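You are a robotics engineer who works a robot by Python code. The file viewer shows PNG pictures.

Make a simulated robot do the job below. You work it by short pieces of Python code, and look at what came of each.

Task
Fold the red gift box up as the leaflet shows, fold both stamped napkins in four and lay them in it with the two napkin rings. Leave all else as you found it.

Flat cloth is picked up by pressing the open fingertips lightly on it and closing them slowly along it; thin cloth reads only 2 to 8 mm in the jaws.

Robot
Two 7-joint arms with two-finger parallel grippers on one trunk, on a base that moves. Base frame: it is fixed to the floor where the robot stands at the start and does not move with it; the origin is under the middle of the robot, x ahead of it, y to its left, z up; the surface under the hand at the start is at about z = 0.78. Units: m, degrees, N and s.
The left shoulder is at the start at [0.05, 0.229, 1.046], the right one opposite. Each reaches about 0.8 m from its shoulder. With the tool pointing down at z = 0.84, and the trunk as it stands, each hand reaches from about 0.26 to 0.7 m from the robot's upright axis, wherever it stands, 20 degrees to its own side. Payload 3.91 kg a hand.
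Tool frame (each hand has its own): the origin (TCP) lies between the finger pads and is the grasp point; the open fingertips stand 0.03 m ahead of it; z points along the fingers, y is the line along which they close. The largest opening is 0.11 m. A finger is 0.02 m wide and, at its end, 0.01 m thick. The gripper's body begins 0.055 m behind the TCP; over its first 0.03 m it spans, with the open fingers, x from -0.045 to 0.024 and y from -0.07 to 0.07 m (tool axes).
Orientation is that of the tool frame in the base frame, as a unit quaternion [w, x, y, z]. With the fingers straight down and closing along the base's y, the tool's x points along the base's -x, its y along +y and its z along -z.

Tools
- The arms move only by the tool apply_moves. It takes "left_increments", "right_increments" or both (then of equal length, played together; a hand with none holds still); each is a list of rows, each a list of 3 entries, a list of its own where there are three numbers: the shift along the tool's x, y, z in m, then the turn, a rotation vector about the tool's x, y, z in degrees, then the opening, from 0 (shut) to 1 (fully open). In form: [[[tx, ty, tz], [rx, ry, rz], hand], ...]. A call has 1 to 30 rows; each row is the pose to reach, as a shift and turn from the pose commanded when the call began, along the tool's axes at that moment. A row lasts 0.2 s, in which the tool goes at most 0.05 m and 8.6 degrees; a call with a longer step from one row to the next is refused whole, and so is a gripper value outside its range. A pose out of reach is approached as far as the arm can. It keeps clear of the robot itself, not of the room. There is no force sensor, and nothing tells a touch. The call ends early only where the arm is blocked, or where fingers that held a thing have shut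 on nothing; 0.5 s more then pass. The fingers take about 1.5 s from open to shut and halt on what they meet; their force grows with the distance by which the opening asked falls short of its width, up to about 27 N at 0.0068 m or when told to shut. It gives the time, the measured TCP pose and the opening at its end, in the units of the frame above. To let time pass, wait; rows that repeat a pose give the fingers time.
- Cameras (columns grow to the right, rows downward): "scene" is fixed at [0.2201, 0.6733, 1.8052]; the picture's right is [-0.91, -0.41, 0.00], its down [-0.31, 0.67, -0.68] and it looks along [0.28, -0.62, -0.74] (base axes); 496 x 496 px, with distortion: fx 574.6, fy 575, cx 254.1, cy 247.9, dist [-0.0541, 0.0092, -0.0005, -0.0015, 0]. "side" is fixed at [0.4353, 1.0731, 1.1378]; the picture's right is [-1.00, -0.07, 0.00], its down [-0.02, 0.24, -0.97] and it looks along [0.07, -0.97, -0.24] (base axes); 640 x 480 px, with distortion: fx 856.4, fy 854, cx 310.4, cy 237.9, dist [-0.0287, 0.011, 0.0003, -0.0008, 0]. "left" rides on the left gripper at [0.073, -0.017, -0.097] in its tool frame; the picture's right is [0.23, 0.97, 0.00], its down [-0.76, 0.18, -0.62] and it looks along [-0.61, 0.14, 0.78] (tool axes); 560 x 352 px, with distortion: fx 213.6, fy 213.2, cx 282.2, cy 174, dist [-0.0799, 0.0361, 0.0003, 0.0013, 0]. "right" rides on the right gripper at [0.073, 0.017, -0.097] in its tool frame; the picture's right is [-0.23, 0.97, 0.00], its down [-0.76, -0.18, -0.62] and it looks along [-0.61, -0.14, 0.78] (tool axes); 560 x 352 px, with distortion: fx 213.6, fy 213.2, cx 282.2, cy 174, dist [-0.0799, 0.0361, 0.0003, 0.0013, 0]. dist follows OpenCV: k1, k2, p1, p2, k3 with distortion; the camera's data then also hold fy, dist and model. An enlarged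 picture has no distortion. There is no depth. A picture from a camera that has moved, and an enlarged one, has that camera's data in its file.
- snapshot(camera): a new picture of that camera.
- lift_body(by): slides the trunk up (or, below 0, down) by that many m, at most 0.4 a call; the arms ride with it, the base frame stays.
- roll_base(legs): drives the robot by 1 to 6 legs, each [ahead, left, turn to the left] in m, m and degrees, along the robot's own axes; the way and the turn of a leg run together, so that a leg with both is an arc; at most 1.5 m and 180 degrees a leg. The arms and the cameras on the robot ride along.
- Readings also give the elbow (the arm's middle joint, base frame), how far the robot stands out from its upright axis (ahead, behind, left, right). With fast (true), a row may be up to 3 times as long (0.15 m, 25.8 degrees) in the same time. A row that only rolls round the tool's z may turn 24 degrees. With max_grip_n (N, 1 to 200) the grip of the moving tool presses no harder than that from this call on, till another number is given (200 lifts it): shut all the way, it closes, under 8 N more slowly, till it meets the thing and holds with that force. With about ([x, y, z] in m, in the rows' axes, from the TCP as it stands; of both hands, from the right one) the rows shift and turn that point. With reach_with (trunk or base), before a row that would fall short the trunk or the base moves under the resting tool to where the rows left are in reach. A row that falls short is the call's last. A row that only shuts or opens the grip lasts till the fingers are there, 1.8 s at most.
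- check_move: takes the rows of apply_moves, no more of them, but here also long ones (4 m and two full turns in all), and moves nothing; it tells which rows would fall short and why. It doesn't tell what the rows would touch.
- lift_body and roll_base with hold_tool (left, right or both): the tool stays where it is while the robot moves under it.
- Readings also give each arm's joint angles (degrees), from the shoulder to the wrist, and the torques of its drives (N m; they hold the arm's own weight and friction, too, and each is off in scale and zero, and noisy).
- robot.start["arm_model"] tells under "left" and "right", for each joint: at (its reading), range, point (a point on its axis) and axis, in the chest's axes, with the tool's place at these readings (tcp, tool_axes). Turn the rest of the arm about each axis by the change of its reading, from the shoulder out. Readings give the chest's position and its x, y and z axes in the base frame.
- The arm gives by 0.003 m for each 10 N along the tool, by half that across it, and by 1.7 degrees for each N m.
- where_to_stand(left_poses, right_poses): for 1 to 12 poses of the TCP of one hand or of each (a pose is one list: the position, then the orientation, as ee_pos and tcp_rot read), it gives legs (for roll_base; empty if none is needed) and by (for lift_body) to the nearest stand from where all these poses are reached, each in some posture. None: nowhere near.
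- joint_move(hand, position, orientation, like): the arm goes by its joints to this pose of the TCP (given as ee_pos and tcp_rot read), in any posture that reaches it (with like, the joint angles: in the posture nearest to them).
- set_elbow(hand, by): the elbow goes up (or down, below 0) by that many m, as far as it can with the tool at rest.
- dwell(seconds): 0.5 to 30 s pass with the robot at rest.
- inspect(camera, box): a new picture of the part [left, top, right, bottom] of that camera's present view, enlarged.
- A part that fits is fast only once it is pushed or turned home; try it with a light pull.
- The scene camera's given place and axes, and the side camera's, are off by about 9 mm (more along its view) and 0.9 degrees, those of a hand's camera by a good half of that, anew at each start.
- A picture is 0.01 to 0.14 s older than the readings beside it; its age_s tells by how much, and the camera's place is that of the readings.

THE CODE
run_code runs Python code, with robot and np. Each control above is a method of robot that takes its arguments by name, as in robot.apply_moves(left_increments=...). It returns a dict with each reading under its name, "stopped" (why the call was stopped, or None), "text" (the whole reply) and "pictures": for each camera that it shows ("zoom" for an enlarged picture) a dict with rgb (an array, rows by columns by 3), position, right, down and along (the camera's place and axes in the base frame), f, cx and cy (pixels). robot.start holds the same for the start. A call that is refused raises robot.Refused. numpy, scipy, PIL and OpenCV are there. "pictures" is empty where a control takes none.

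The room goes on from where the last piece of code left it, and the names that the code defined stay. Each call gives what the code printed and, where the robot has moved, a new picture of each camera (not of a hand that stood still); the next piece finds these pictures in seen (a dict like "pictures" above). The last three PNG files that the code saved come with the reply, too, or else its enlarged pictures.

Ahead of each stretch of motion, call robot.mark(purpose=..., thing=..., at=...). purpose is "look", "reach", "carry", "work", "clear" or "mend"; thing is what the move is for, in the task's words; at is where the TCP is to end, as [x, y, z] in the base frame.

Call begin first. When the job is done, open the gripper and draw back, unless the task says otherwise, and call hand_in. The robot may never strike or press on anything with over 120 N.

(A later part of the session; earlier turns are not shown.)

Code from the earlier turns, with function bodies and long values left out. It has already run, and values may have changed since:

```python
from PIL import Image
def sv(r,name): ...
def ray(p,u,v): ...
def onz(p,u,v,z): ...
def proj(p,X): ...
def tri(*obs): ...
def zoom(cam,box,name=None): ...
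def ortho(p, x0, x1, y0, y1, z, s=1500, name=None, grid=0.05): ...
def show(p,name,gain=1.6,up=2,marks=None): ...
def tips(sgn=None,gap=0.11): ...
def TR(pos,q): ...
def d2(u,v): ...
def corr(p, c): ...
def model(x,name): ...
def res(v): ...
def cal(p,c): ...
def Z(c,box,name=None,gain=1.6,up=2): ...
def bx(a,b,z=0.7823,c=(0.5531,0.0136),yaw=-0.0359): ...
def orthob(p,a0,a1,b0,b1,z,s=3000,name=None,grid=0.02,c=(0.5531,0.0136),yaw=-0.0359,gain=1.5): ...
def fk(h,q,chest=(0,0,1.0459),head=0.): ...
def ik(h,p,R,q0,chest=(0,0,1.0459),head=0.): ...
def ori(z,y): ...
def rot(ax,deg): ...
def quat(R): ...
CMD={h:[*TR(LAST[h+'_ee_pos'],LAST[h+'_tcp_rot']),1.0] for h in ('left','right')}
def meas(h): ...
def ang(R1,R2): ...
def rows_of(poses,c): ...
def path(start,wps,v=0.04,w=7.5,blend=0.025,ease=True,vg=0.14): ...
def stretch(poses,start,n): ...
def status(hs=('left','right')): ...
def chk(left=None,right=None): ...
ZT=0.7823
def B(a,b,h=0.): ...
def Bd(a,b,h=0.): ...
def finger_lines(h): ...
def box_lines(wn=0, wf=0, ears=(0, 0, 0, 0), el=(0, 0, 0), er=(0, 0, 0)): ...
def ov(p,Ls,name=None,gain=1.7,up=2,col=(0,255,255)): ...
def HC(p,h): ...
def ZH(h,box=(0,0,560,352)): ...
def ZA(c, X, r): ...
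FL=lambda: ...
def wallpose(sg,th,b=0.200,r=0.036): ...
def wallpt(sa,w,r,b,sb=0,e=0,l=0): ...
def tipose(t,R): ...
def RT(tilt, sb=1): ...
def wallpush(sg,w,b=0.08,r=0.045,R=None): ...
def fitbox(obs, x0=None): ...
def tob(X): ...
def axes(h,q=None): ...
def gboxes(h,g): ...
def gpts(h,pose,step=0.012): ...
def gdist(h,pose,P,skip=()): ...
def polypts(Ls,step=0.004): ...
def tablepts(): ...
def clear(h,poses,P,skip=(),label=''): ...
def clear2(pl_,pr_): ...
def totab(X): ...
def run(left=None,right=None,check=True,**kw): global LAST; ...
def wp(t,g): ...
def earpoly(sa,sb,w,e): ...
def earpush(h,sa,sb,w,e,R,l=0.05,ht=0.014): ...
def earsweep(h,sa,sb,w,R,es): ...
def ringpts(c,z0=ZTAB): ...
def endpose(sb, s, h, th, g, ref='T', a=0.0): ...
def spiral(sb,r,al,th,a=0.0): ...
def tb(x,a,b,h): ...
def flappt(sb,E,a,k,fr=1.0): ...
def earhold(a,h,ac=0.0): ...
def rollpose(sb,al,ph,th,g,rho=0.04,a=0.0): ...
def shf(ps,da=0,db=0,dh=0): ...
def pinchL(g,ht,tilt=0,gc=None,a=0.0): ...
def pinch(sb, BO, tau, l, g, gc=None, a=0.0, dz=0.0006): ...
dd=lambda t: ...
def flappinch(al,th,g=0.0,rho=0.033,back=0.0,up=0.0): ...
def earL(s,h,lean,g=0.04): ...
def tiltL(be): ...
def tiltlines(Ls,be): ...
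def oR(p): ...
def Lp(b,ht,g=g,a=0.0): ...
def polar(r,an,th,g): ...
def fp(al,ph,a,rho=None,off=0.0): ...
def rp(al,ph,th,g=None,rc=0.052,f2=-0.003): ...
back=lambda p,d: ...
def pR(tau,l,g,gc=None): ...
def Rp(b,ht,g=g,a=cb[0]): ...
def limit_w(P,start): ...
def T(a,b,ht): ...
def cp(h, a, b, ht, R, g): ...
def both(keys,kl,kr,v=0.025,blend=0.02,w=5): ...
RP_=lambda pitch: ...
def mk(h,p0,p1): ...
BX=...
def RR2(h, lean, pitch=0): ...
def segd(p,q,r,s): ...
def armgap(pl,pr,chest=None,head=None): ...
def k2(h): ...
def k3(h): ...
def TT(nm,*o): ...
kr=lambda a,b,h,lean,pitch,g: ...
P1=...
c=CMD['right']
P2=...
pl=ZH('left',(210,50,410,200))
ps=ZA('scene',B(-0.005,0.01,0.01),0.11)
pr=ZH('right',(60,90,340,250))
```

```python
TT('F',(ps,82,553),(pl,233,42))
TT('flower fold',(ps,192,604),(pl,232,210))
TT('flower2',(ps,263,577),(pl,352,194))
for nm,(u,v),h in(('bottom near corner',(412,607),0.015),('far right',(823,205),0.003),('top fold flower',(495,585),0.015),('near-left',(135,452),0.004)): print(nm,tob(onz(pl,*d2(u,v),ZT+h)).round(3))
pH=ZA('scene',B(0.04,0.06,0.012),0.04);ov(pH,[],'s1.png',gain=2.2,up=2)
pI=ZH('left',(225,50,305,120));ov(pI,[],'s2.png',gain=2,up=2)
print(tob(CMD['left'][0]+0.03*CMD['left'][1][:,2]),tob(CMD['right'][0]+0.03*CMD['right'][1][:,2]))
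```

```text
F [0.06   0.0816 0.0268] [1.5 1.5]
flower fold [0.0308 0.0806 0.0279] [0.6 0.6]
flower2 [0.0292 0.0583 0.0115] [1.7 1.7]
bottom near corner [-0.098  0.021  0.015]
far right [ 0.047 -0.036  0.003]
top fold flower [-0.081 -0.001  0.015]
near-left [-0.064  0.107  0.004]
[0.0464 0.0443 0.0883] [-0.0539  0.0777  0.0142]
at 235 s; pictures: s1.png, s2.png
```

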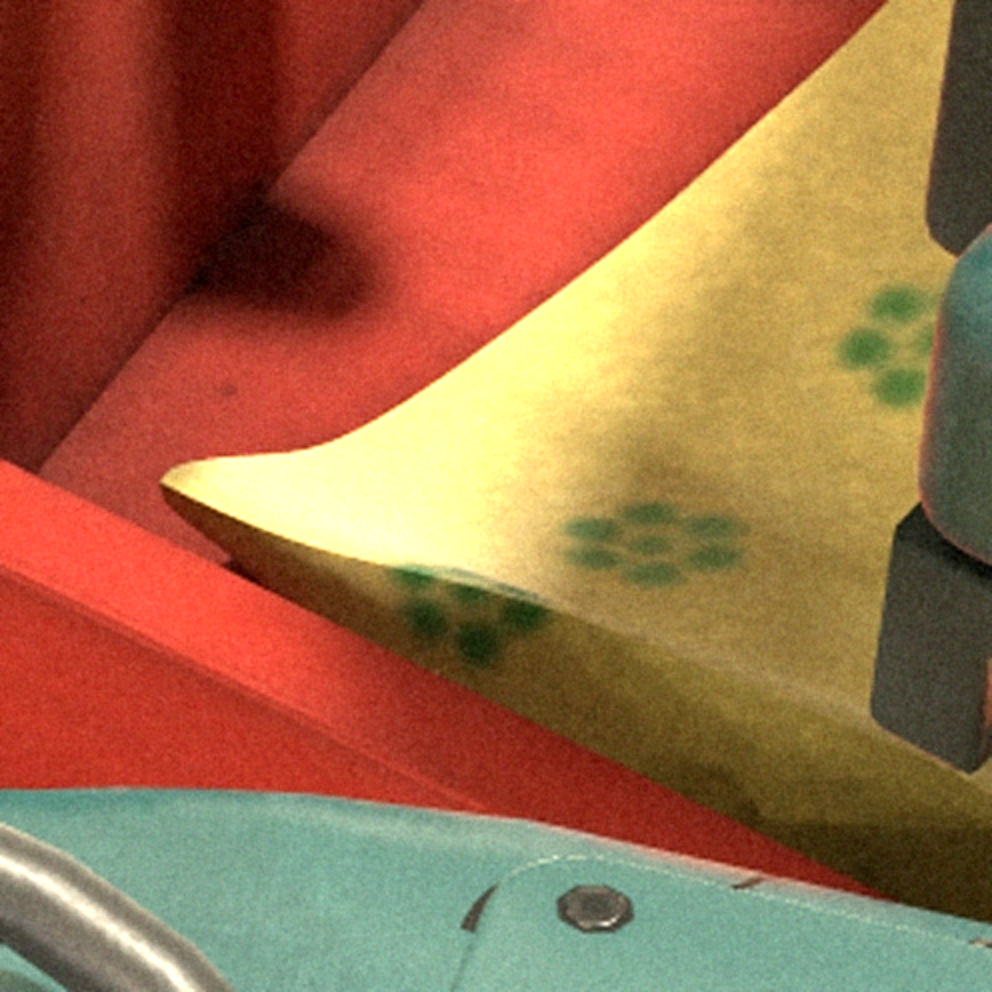

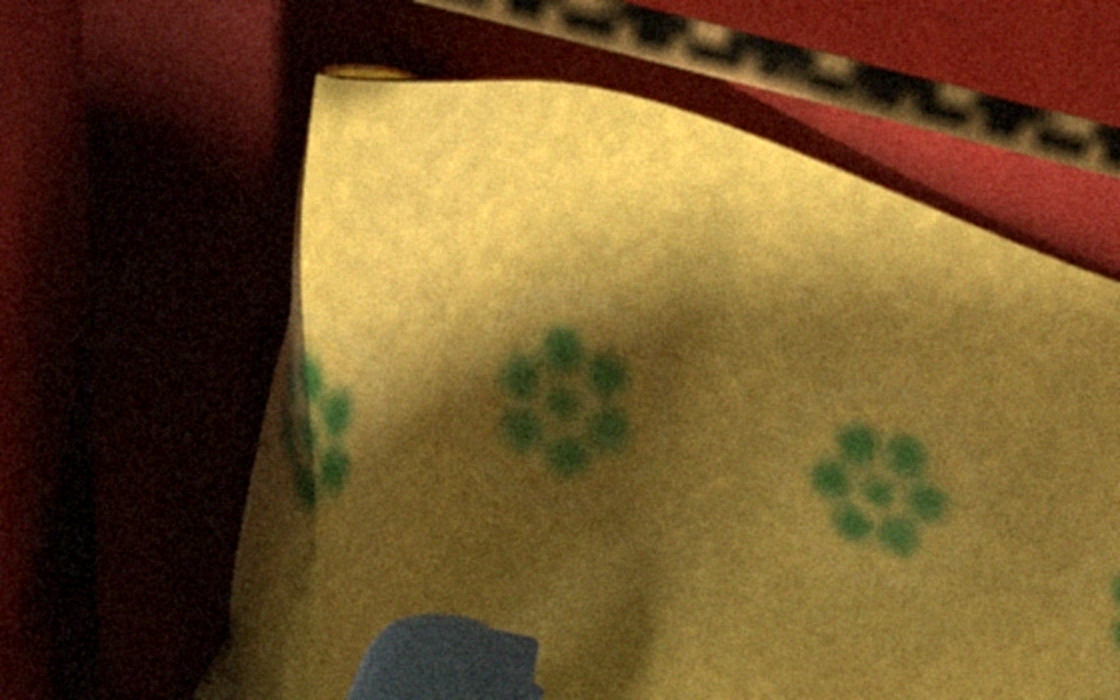

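```python
kl=lambda a,b,h,lean,pitch,g:cp('left',a,b,h+0.0023,RR2('left',lean,pitch),g)
P1=path(CMD['left'],[kl(0.042,0.071,0.045,10,-14,0.022)+(0.022,),kl(0.042,0.078,0.016,10,-16,0.022)+(0.010,)],blend=0.02,w=5)
clear('left',P1,BX,label='L down');clear2(P1,[CMD['right']])
r=chk(left=P1);armgap(P1[-1],CMD['right'])
for b,h,pit in((0.135,0.205,0),(0.135,0.165,0),(0.06,0.14,0),(0,0.09,0),(-0.05,0.03,0),(-0.06,0.012,8)):
    print(b,h);armgap(kl(0.048,b,h,10,pit,0.003),kr(-0.048,b,h,5,pit,0.003));clear2([kl(0.048,b,h,10,pit,0.003)],[kr(-0.048,b,h,5,pit,0.003)])
```

```text
L down min 6.3 mm row 5 / 8 mid- at [0.037 0.105 0.065]
hands: min 26.9 mm ('side', 7, array([-0.014,  0.022,  0.098]))
8 rows: every row is in reach
left [  89.   16. -100.   86.   93.  -98. -110.] err 0.0 0.0 elb [0.554 0.27  1.063]
right [  79.    8.  -92.  107. -106.   81.  -78.] err 0.0 0.0 elb [ 0.512 -0.275  1.015]
forearm axes gap 0.124
0.135 0.205
left [ 102.   33.  -83.   90.  109. -108. -120.] err 0.0 0.0 elb [0.522 0.358 1.133]
right [101. -11. -75.  84. -86. 104. -82.] err 0.0 0.0 elb [ 0.509 -0.173  1.135]
forearm axes gap 0.128
hands: min 30.1 mm ('side', 0, array([-0.011,  0.119,  0.301]))
0.135 0.165
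left [  99.   34.  -85.   93.  106. -104. -120.] err 0.0 0.0 elb [0.522 0.364 1.115]
right [ 97. -10. -79.  86. -89. 101. -81.] err 0.0 0.0 elb [ 0.514 -0.177  1.113]
forearm axes gap 0.128
hands: min 30.1 mm ('side', 0, array([-0.011,  0.119,  0.261]))
0.06 0.14
left [  96.   23.  -87.   89.  105. -100. -114.] err 0.0 0.0 elb [0.545 0.307 1.108]
right [ 94.   4. -81. 103. -89.  99. -78.] err 0.0 0.0 elb [ 0.519 -0.253  1.1  ]
forearm axes gap 0.137
hands: min 30.1 mm ('side', 0, array([-0.011,  0.044,  0.236]))
0 0.09
left [  92.   13.  -90.   84.  101.  -95. -111.] err 0.0 0.0 elb [0.555 0.256 1.084]
right [ 90.  15. -86. 115. -93.  95. -78.] err 0.0 0.0 elb [ 0.508 -0.315  1.074]
forearm axes gap 0.140
hands: min 30.1 mm ('side', 0, array([-0.011, -0.016,  0.186]))
-0.05 0.03
left [  86.    4.  -93.   76.   97.  -89. -111.] err 0.0 0.0 elb [0.555 0.207 1.053]
right [  85.   25.  -93.  122. -102.   89.  -81.] err 0.0 0.0 elb [ 0.488 -0.366  1.045]
forearm axes gap 0.141
hands: min 30.1 mm ('side', 0, array([-0.011, -0.066,  0.126]))
-0.06 0.012
left [  83.    8.  -92.   78.   96.  -82. -113.] err 0.0 0.0 elb [0.554 0.226 1.033]
right [  85.   21.  -97.  119. -102.   93.  -80.] err 0.0 0.0 elb [ 0.497 -0.344  1.046]
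forearm axes gap 0.141
hands: min 30.1 mm ('side', 0, array([-0.011, -0.023,  0.103]))
at 235 s; pictures: scene, side
```

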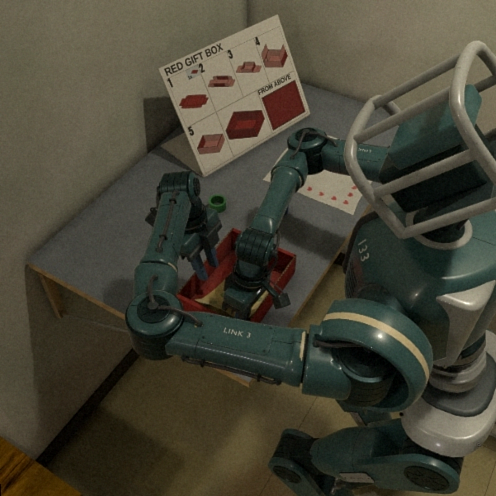

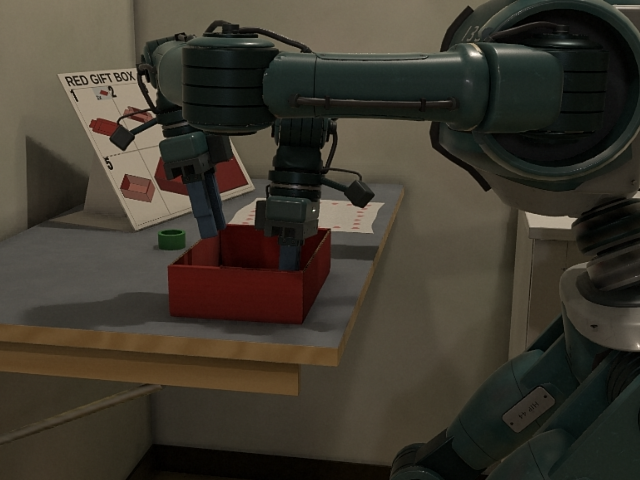

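```python
P1=path(CMD['left'],[kl(0.043,0.0735,0.037,12,-16,0.022)+(0.02,)],blend=0.02,w=5)
clear('left',P1,BX,label='L down');clear2(P1,[CMD['right']])
robot.mark(purpose='mend',thing='yellow stamped napkin (second fold lies askew)',at=[float(x) for x in kl(0.043,0.078,0.016,12,-16,0.022)[0]])
run(left=P1)
status(('left',))
pl=ZH('left',(200,80,380,210));a=ov(pl,FL(),'s1.png',gain=2,up=2)
ps=ZA('scene',B(0.03,0.06,0.02),0.06); ov(ps,FL(), 's2.png',gain=1.8,up=2)
```

```text
L down min 8.2 mm row 4 / 5 mid- at [0.06  0.105 0.065]
hands: min 32.6 mm ('side', 4, array([-0.015,  0.031,  0.127]))
left pos [0.6243 0.0408 0.8474] err mm [ 0.8 -0.  -0.7] ang 0.2 gap 0.023 q [90.2, 15.0, -99.2, 84.1, 96.3, -100.3, -111.2] tq [21.01, -0.35, 7.18, 0.11, 0.02, -0.39, 0.13] elb [0.5549, 0.2641, 1.073]
t 236.7 chest [0.1781, 0.0035, 1.0749] base [0.1848, 0.0029, -4.5]
at 237 s; pictures: scene, left, side, s1.png, s2.png
```

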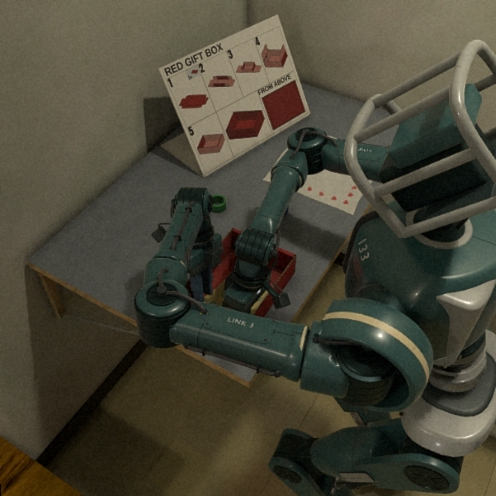

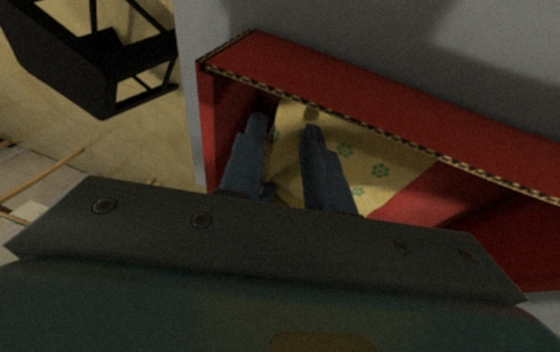

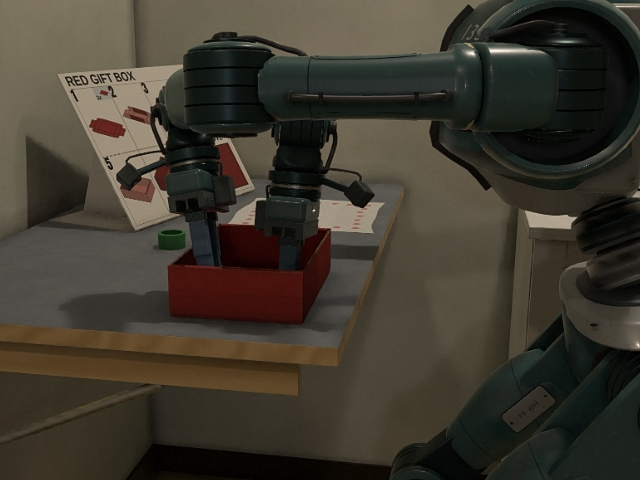

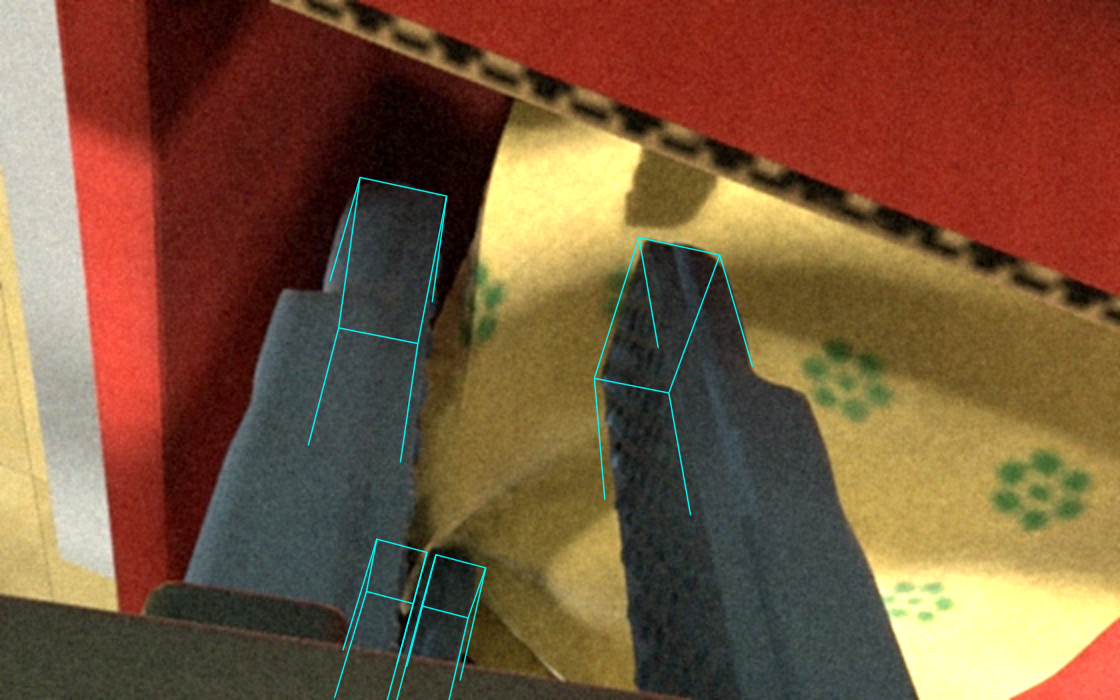

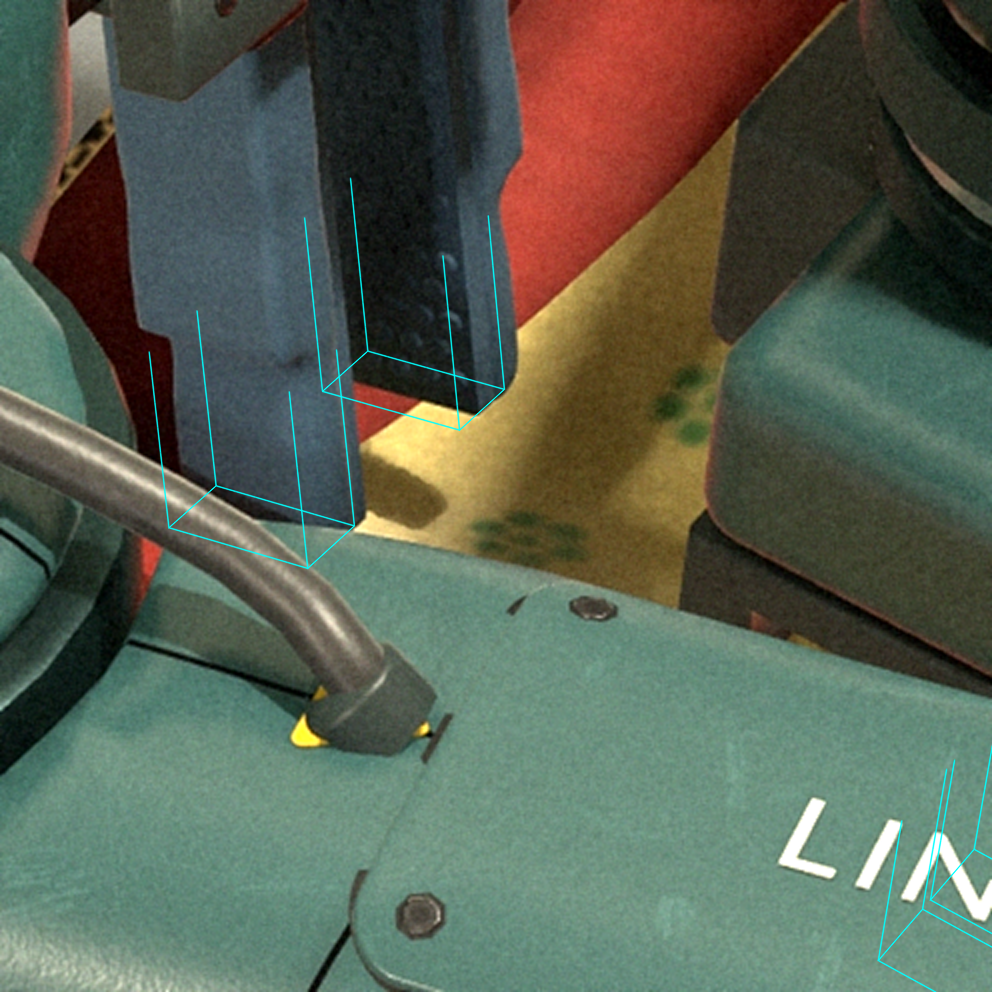

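```python
P1=path(CMD['left'],[kl(0.043,0.0795,0.016,12,-16,0.022)+(0.010,)],w=5)
clear('left',P1,BX,label='L down')
e=P1[-1]
run(left=P1+[(e[0],e[1],0.0)],max_grip_n=12)
status()
pl=ZH('left',(200,80,380,210));a=ov(pl,[],'s1.png',gain=2,up=2)
```

```text
L down min 5.6 mm row 1 / 4 mid- at [0.043 0.105 0.065]
left pos [0.6249 0.0464 0.8262] err mm [ 0.7 -0.4 -0.9] ang 0.1 gap 0.0029 q [88.1, 15.6, -100.2, 83.9, 94.3, -98.5, -111.8] tq [20.67, -0.41, 7.08, -0.02, 0.07, -0.38, 0.09] elb [0.5541, 0.2669, 1.0609]
right pos [0.5209 0.0576 0.826 ] err mm [ 0.7  0.2 -0. ] ang 0.2 gap 0.0018 q [79.2, 7.5, -91.7, 106.5, -106.1, 80.9, -78.3] tq [11.8, 0.27, 5.92, 2.51, 0.0, -0.15, 0.13] elb [0.5111, -0.2749, 1.0161]
t 239.1 chest [0.1781, 0.0035, 1.0749] base [0.1848, 0.0029, -4.5]
at 240 s; pictures: scene, left, side, s1.png
```

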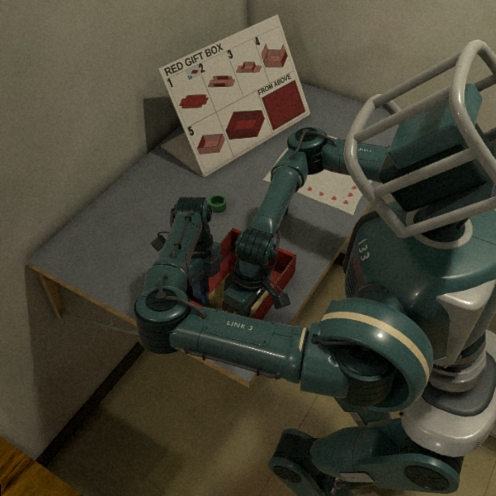

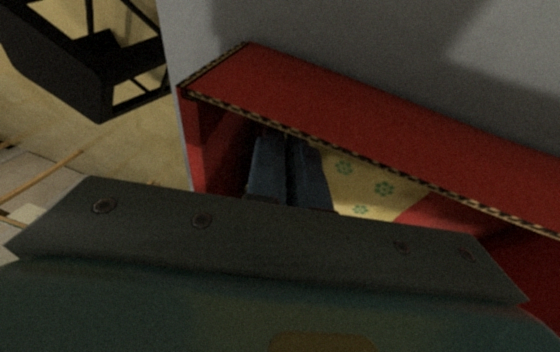

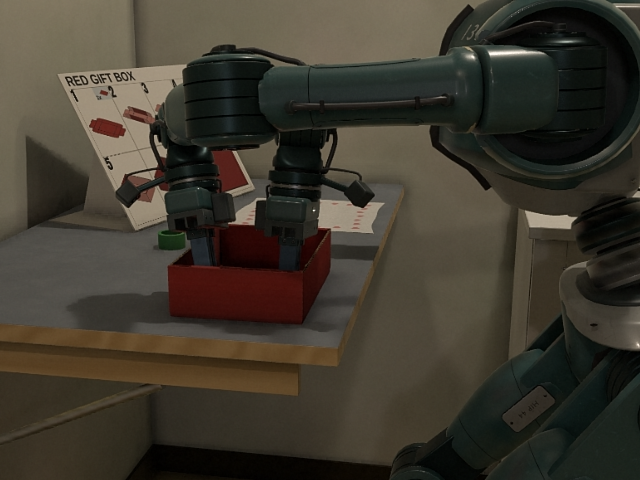

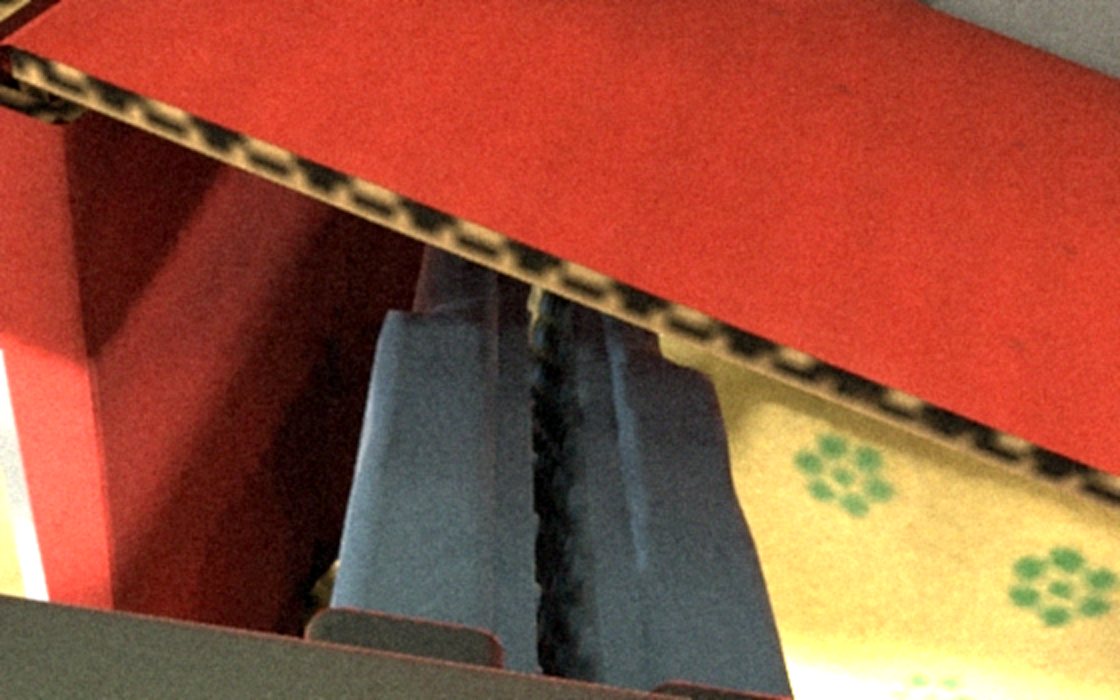

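```python
HS=0.0475
def kk(h,leanL=12.5,leanR=5):
    s=1 if h=='left' else -1
    def k(ac,bc,hh,dh,db,pitch,g):
        ha=np.sqrt(HS**2-(dh/2)**2-(db/2)**2)
        return cp(h,ac+s*ha,bc+s*db/2,hh+0.0023+s*dh/2,RR2(h,leanL if s>0 else leanR,pitch),g)
    return k
keys=[(-0.002,0.066,0.07,0,0,-10,0,0.022),(0,0.068,0.14,0,0,-4,0,0.028),(0,0.09,0.205,0,0,0,0,0.028)]
PL,PR=both(keys,kk('left'),kk('right'))
clear('left',PL,BX);clear('right',PR,BX);clear2(PL,PR)
robot.mark(purpose='mend',thing='yellow stamped napkin (second fold lies askew)',at=[float(x) for x in PL[-1][0]])
run(left=PL,right=PR)
status()
p1=ZA('side',B(0,0.09,0.13),0.11);ov(p1,[],'s1.png',gain=2,up=2)
a=ov(ZH('left',(150,20,450,210)),[],gain=1.8,up=2);b=ov(ZH('right',(110,20,410,210)),[],gain=1.8,up=2);Image.fromarray(np.vstack([a,b])).save('s2.png')
ps=ZA('scene',B(0,0.08,0.12),0.11); ov(ps,[], 's3.png',gain=1.8,up=2)
```

```text
min 14.3 mm row 0 / 10 body at [ 0.083 -0.009  0.064]
 min 15.9 mm row 0 / 10 mid- at [-0.083  0.05   0.064]
hands: min 31.5 mm ('side', 0, array([-0.014,  0.021,  0.104]))
left pos [0.6322 0.0647 1.0168] err mm [ 1.2  0.  -0.4] ang 0.3 gap 0.0029 q [104.8, 25.7, -88.2, 85.3, 114.0, -105.5, -118.6] tq [19.71, -0.65, 7.22, -1.0, 0.12, -0.13, 0.09] elb [0.533, 0.321, 1.1498]
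right pos [0.5268 0.0721 1.0198] err mm [-0.5  0.2  0.4] ang 0.1 gap 0.0018 q [104.0, -2.4, -78.8, 93.3, -80.3, 100.5, -80.8] tq [12.09, 2.92, 5.38, -0.46, 0.02, 0.13, 0.15] elb [0.5099, -0.2209, 1.1541]
t 242.5 chest [0.1781, 0.0034, 1.0757] base [0.1848, 0.0029, -4.5]
at 244 s; pictures: scene, right, left, side, s1.png, s2.png, s3.png
```

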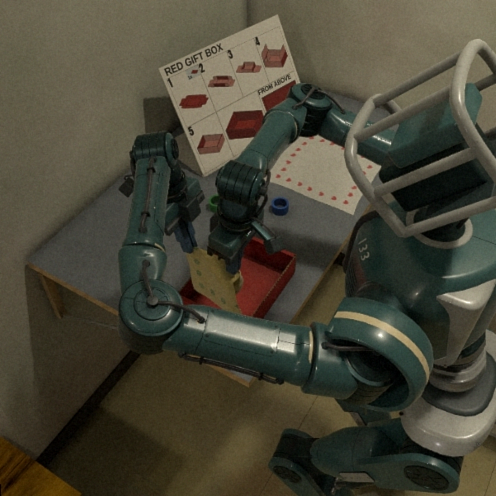

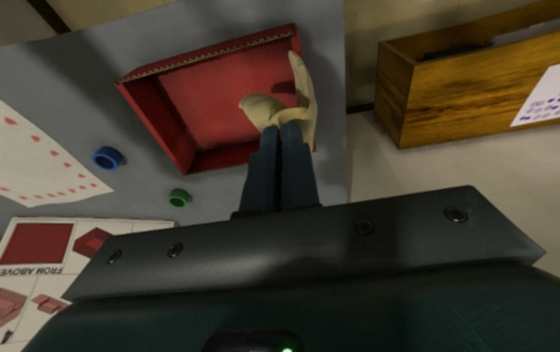

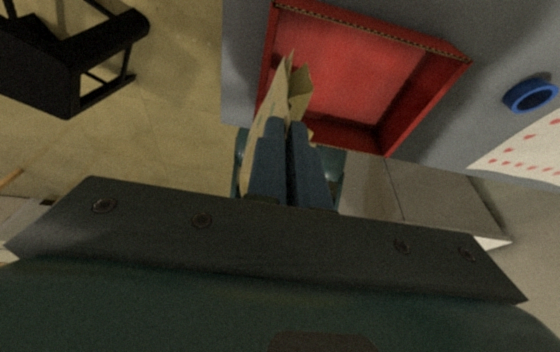

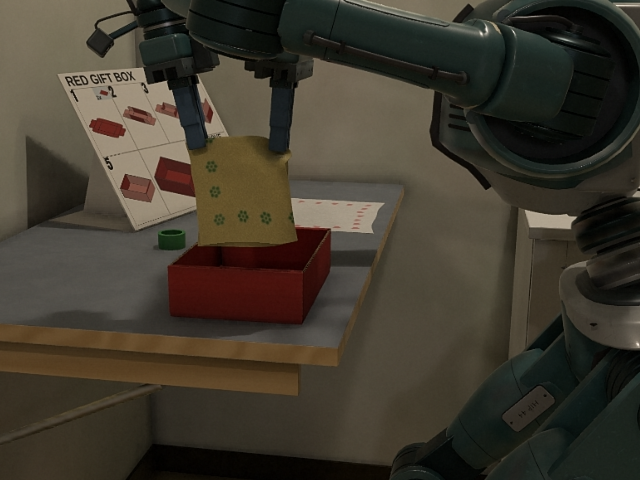

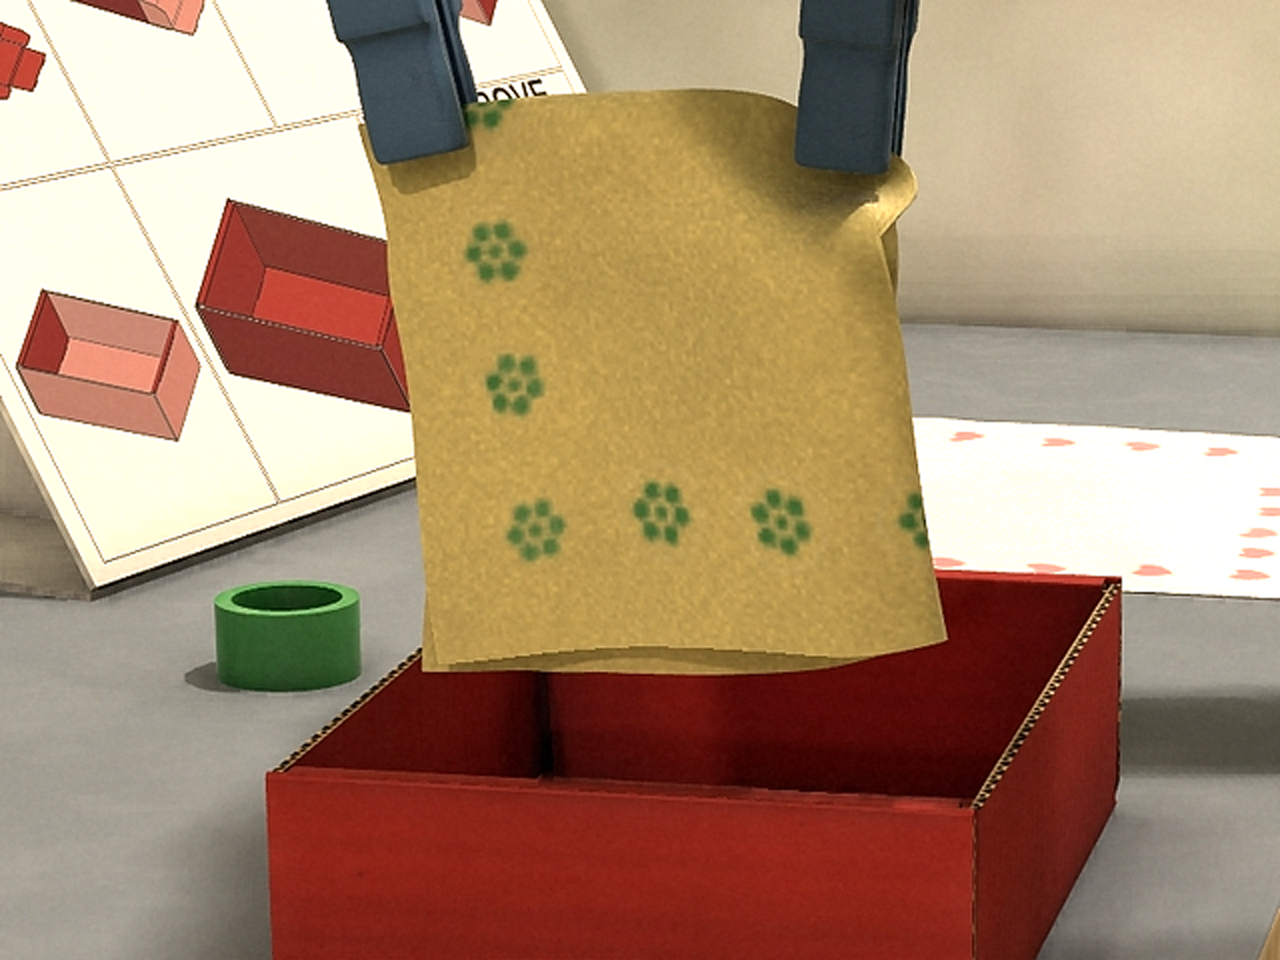

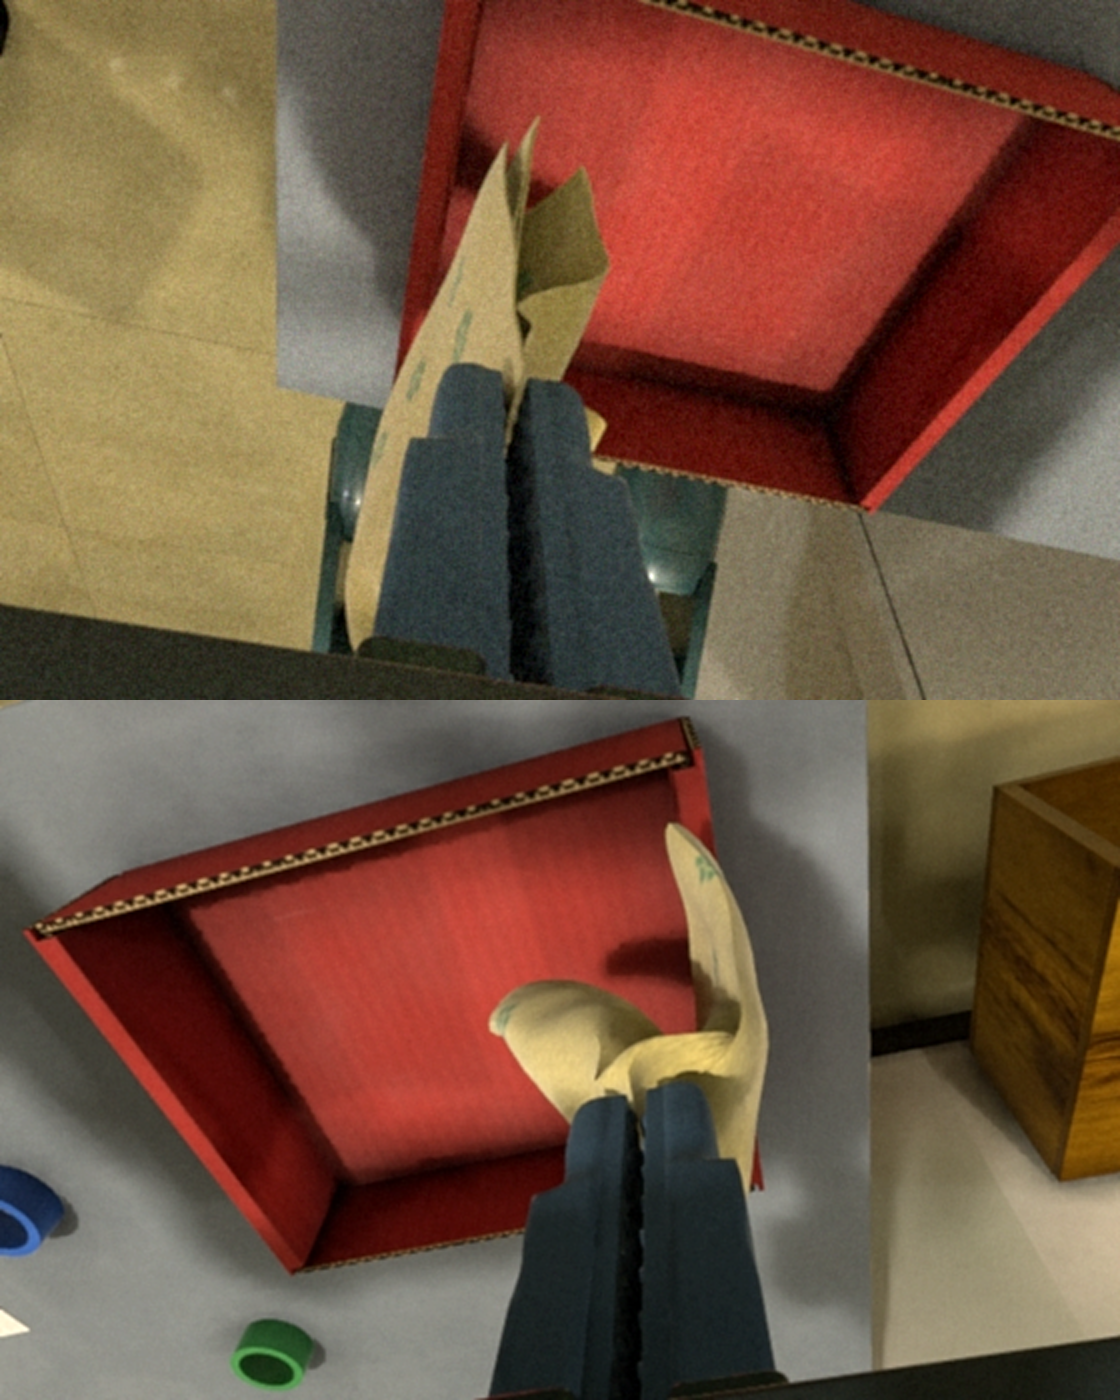

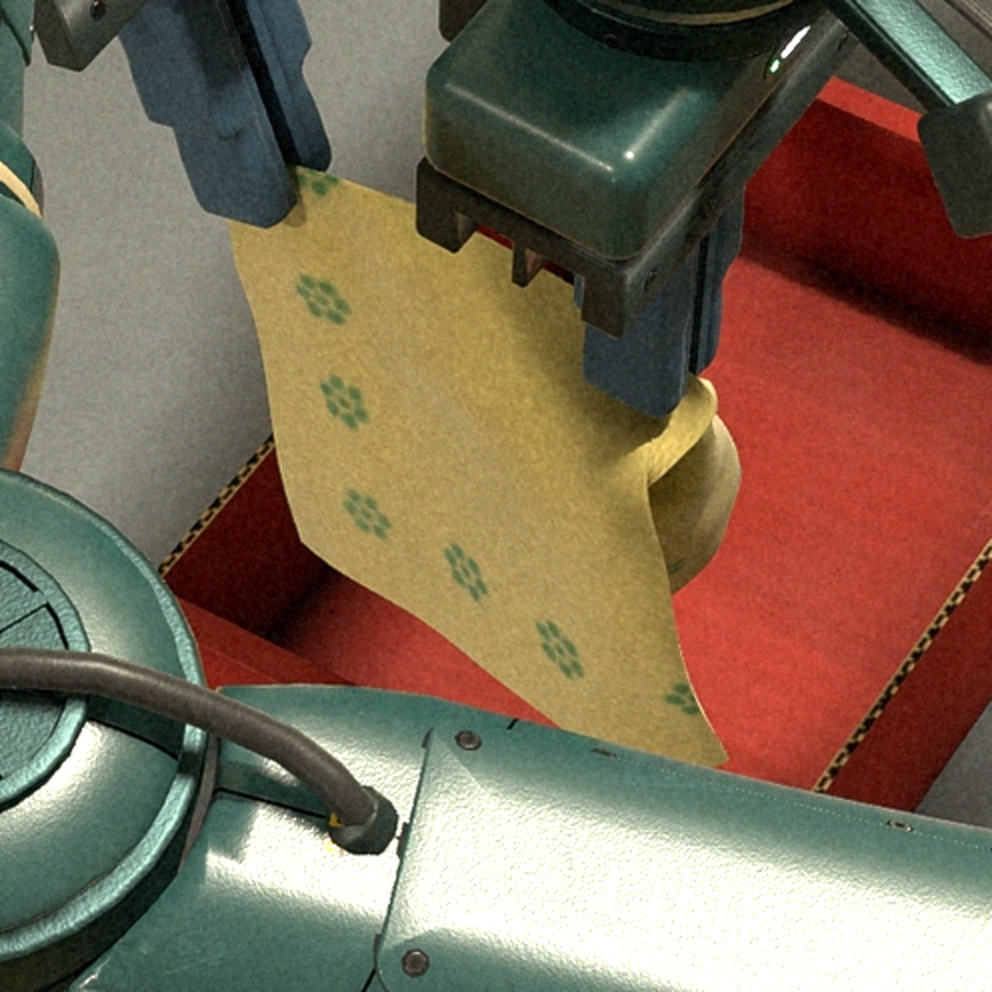

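```python
pl=ZH('left',(250,40,350,140));pr=ZH('right',(225,45,335,155))
a=ov(pl,[],gain=2,up=2);b=ov(pr,[],gain=1.5,up=2);Image.fromarray(np.vstack([a,b])).save('s2.png')
ps2=ZA('scene',B(-0.05,0.08,0.16),0.05); ov(ps2,[], 's3.png',gain=1.7,up=2)
p2=ZA('side',B(-0.045,0.09,0.185),0.035);ov(p2,[],'s1.png',gain=2,up=2)
TT('+b far',(p1,425,668),(ps,300,540))
TT('+b near',(p1,947,638),(ps,725,763))
TT('kink2',(p1,868,215),(ps,632,472))
TT('kink1',(p1,905,165),(ps,706,383))
TT('F',(p1,360,122),(ps,230,222))
```

```text
+b far [0.0521 0.0898 0.0829] [1.4 1.4]
+b near [-0.0736  0.1037  0.1004] [0.2 0.2]
kink2 [-0.0563  0.1088  0.1972] [0.5 0.5]
kink1 [-0.0604  0.0863  0.205 ] [0.3 0.3]
F [0.0539 0.1043 0.2114] [6.7 6.7]
at 244 s; pictures: s2.png, s3.png, s1.png
```

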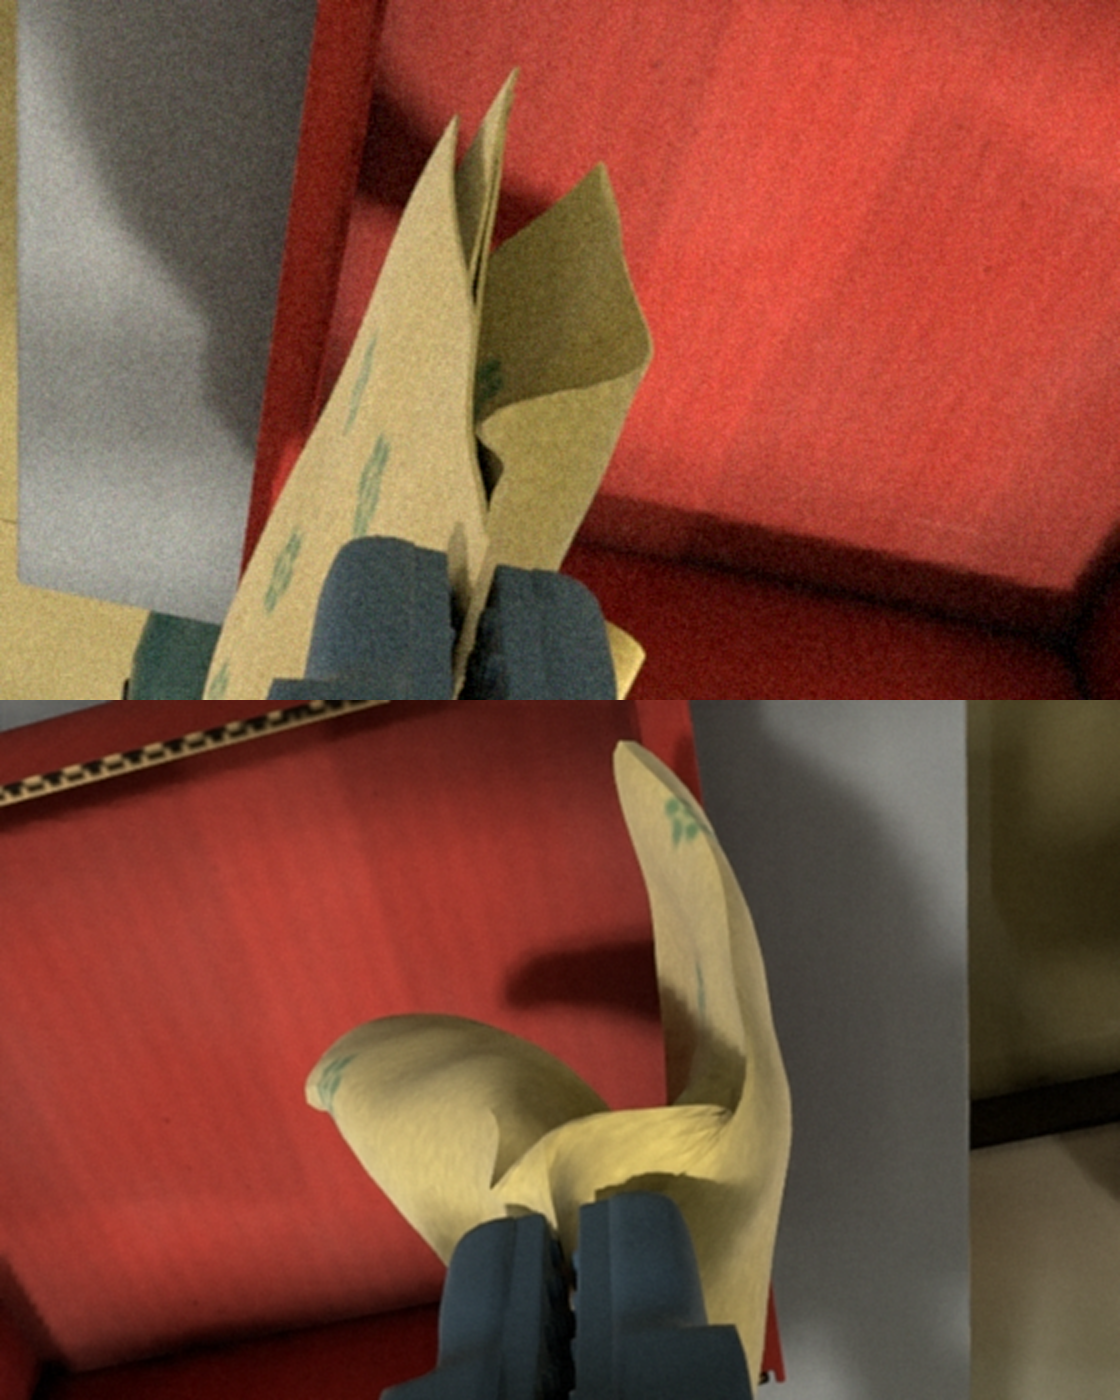

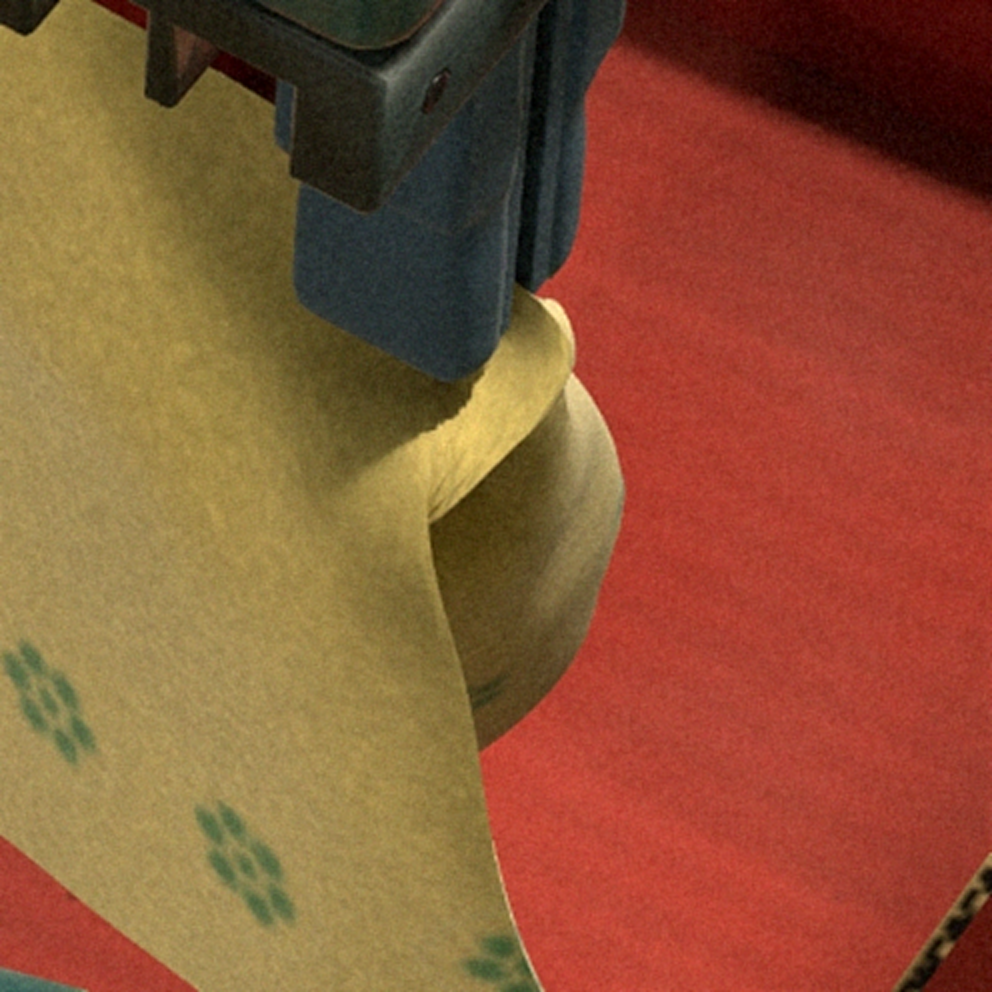

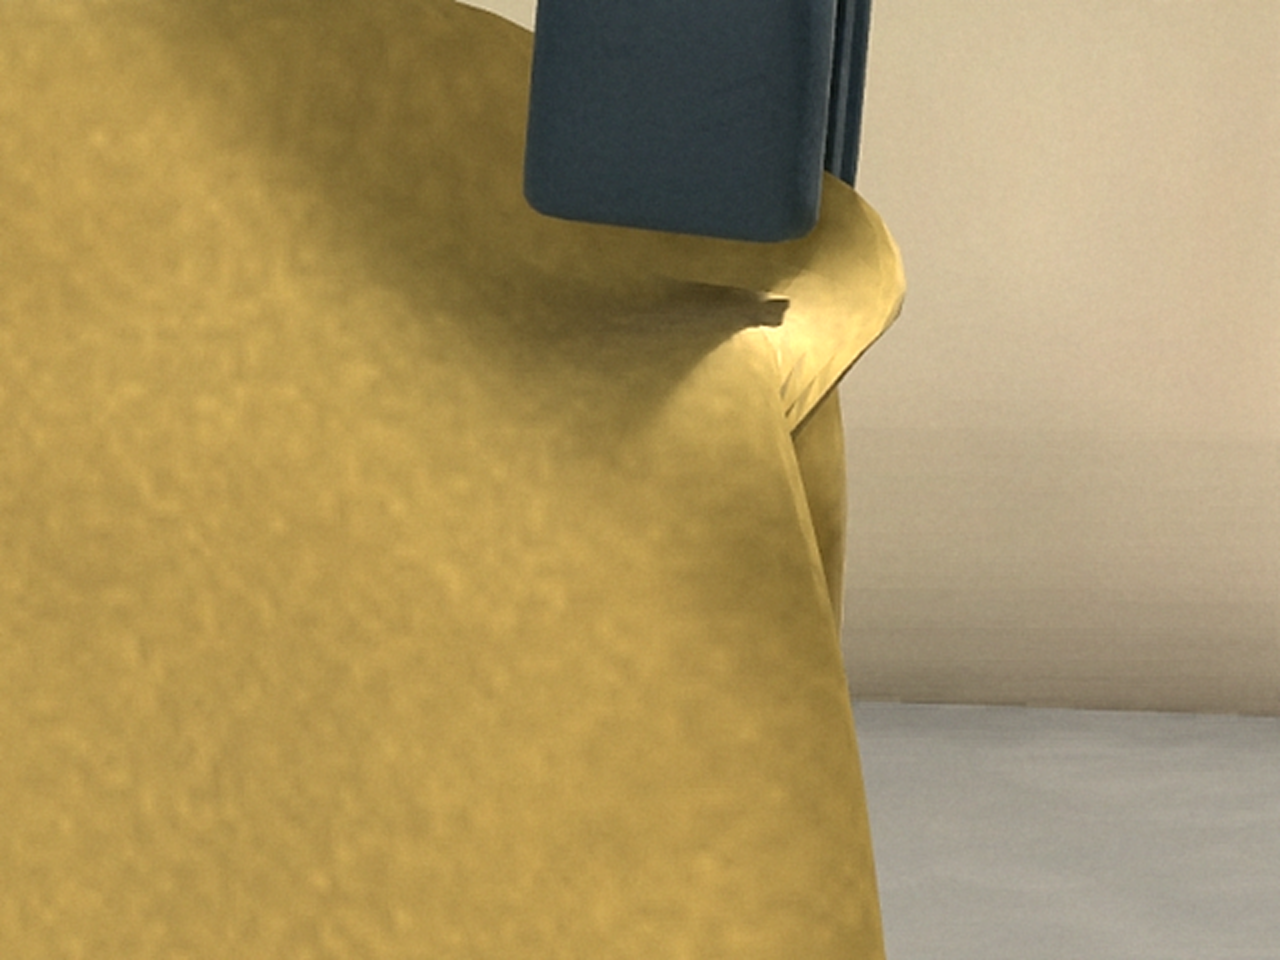

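```python
def kt(h):
    s=1 if h=='left' else -1
    def k(ac,bc,hh,dh,lL,lR,pitch,g):
        ha=np.sqrt(HS**2-(dh/2)**2)
        return cp(h,ac+s*ha,bc,hh+0.0023+s*dh/2,RR2(h,lL if s>0 else lR,pitch),g)
    return k
HS=0.048
keys=[(0,0.15,0.222,0.044,12,-3,4,0,0.018)]
PL,PR=both(keys,kt('left'),kt('right'))
clear2(PL,PR);armgap(PL[-1],PR[-1]);r=chk(left=PL,right=PR)
```

```text
hands: min 8.1 mm ('side', 5, array([0.017, 0.135, 0.381]))
left [ 107.   36.  -85.   88.  117. -109. -124.] err 0.0 0.0 elb [0.509 0.372 1.157]
right [103. -16. -80.  69. -77. 104. -89.] err 0.0 0.0 elb [ 0.501 -0.145  1.146]
forearm axes gap 0.094
6 rows: every row is in reach
at 244 s; pictures: scene, side
```

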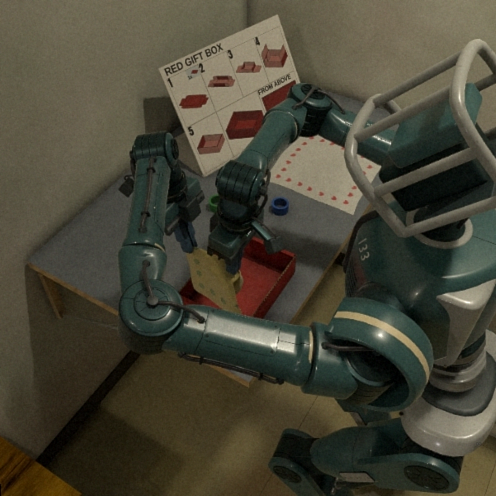

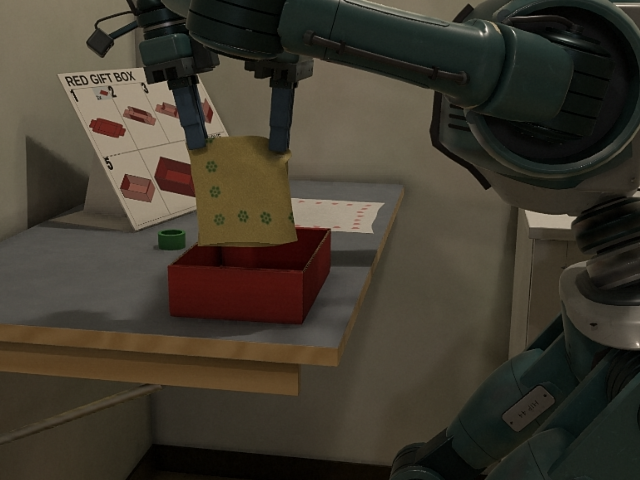

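```python
keys=[(0,0.12,0.222,0.022,13,4,2,0,0.018),(0,0.155,0.222,0.044,13,3,3,0,0.018)]
PL,PR=both(keys,kt('left'),kt('right'))
clear2(PL,PR);armgap(PL[-1],PR[-1])
robot.mark(purpose='mend',thing='yellow stamped napkin (second fold lies askew)',at=[float(x) for x in PL[-1][0]])
run(left=PL,right=PR)
status()
def look3(X,r=0.11):
    global p1,pl,pr,ps
    p1=ZA('side',X,r);ov(p1,[],'s1.png',gain=2,up=2)
    pl=ZH('left',(170,20,420,177));pr=ZH('right',(150,20,400,177))
    a=ov(pl,[],gain=1.8,up=2);b=ov(pr,[],gain=1.6,up=2);Image.fromarray(np.vstack([a,b])).save('s2.png')
    ps=ZA('scene',X,r); ov(ps,[], 's3.png',gain=1.8,up=2)
look3(B(0,0.15,0.15))
```

```text
hands: min 24.7 mm ('side', 5, array([-0.004,  0.173,  0.333]))
left [ 108.   35.  -85.   87.  117. -111. -125.] err 0.0 0.0 elb [0.509 0.371 1.157]
right [105. -16. -81.  74. -80. 102. -87.] err 0.0 0.0 elb [ 0.499 -0.146  1.154]
forearm axes gap 0.112
left pos [0.6344 0.1313 1.056 ] err mm [ 0.4 -0.  -0.1] ang 0.3 gap 0.0029 q [113.4, 35.4, -93.7, 86.5, 120.9, -106.9, -127.2] tq [19.59, -1.16, 7.36, -1.58, 0.14, -0.08, 0.12] elb [0.5019, 0.3709, 1.1781]
right pos [0.5414 0.1374 1.0147] err mm [0.7 0.1 0.3] ang 0.1 gap 0.0018 q [107.8, -15.9, -83.3, 73.3, -77.0, 99.4, -87.6] tq [11.54, 3.65, 5.3, -0.28, 0.23, 0.12, 0.12] elb [0.4951, -0.1479, 1.1661]
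t 245.3 chest [0.1778, 0.0034, 1.074] base [0.1848, 0.0029, -4.5]
at 246 s; pictures: scene, right, left, side, s1.png, s2.png, s3.png
```

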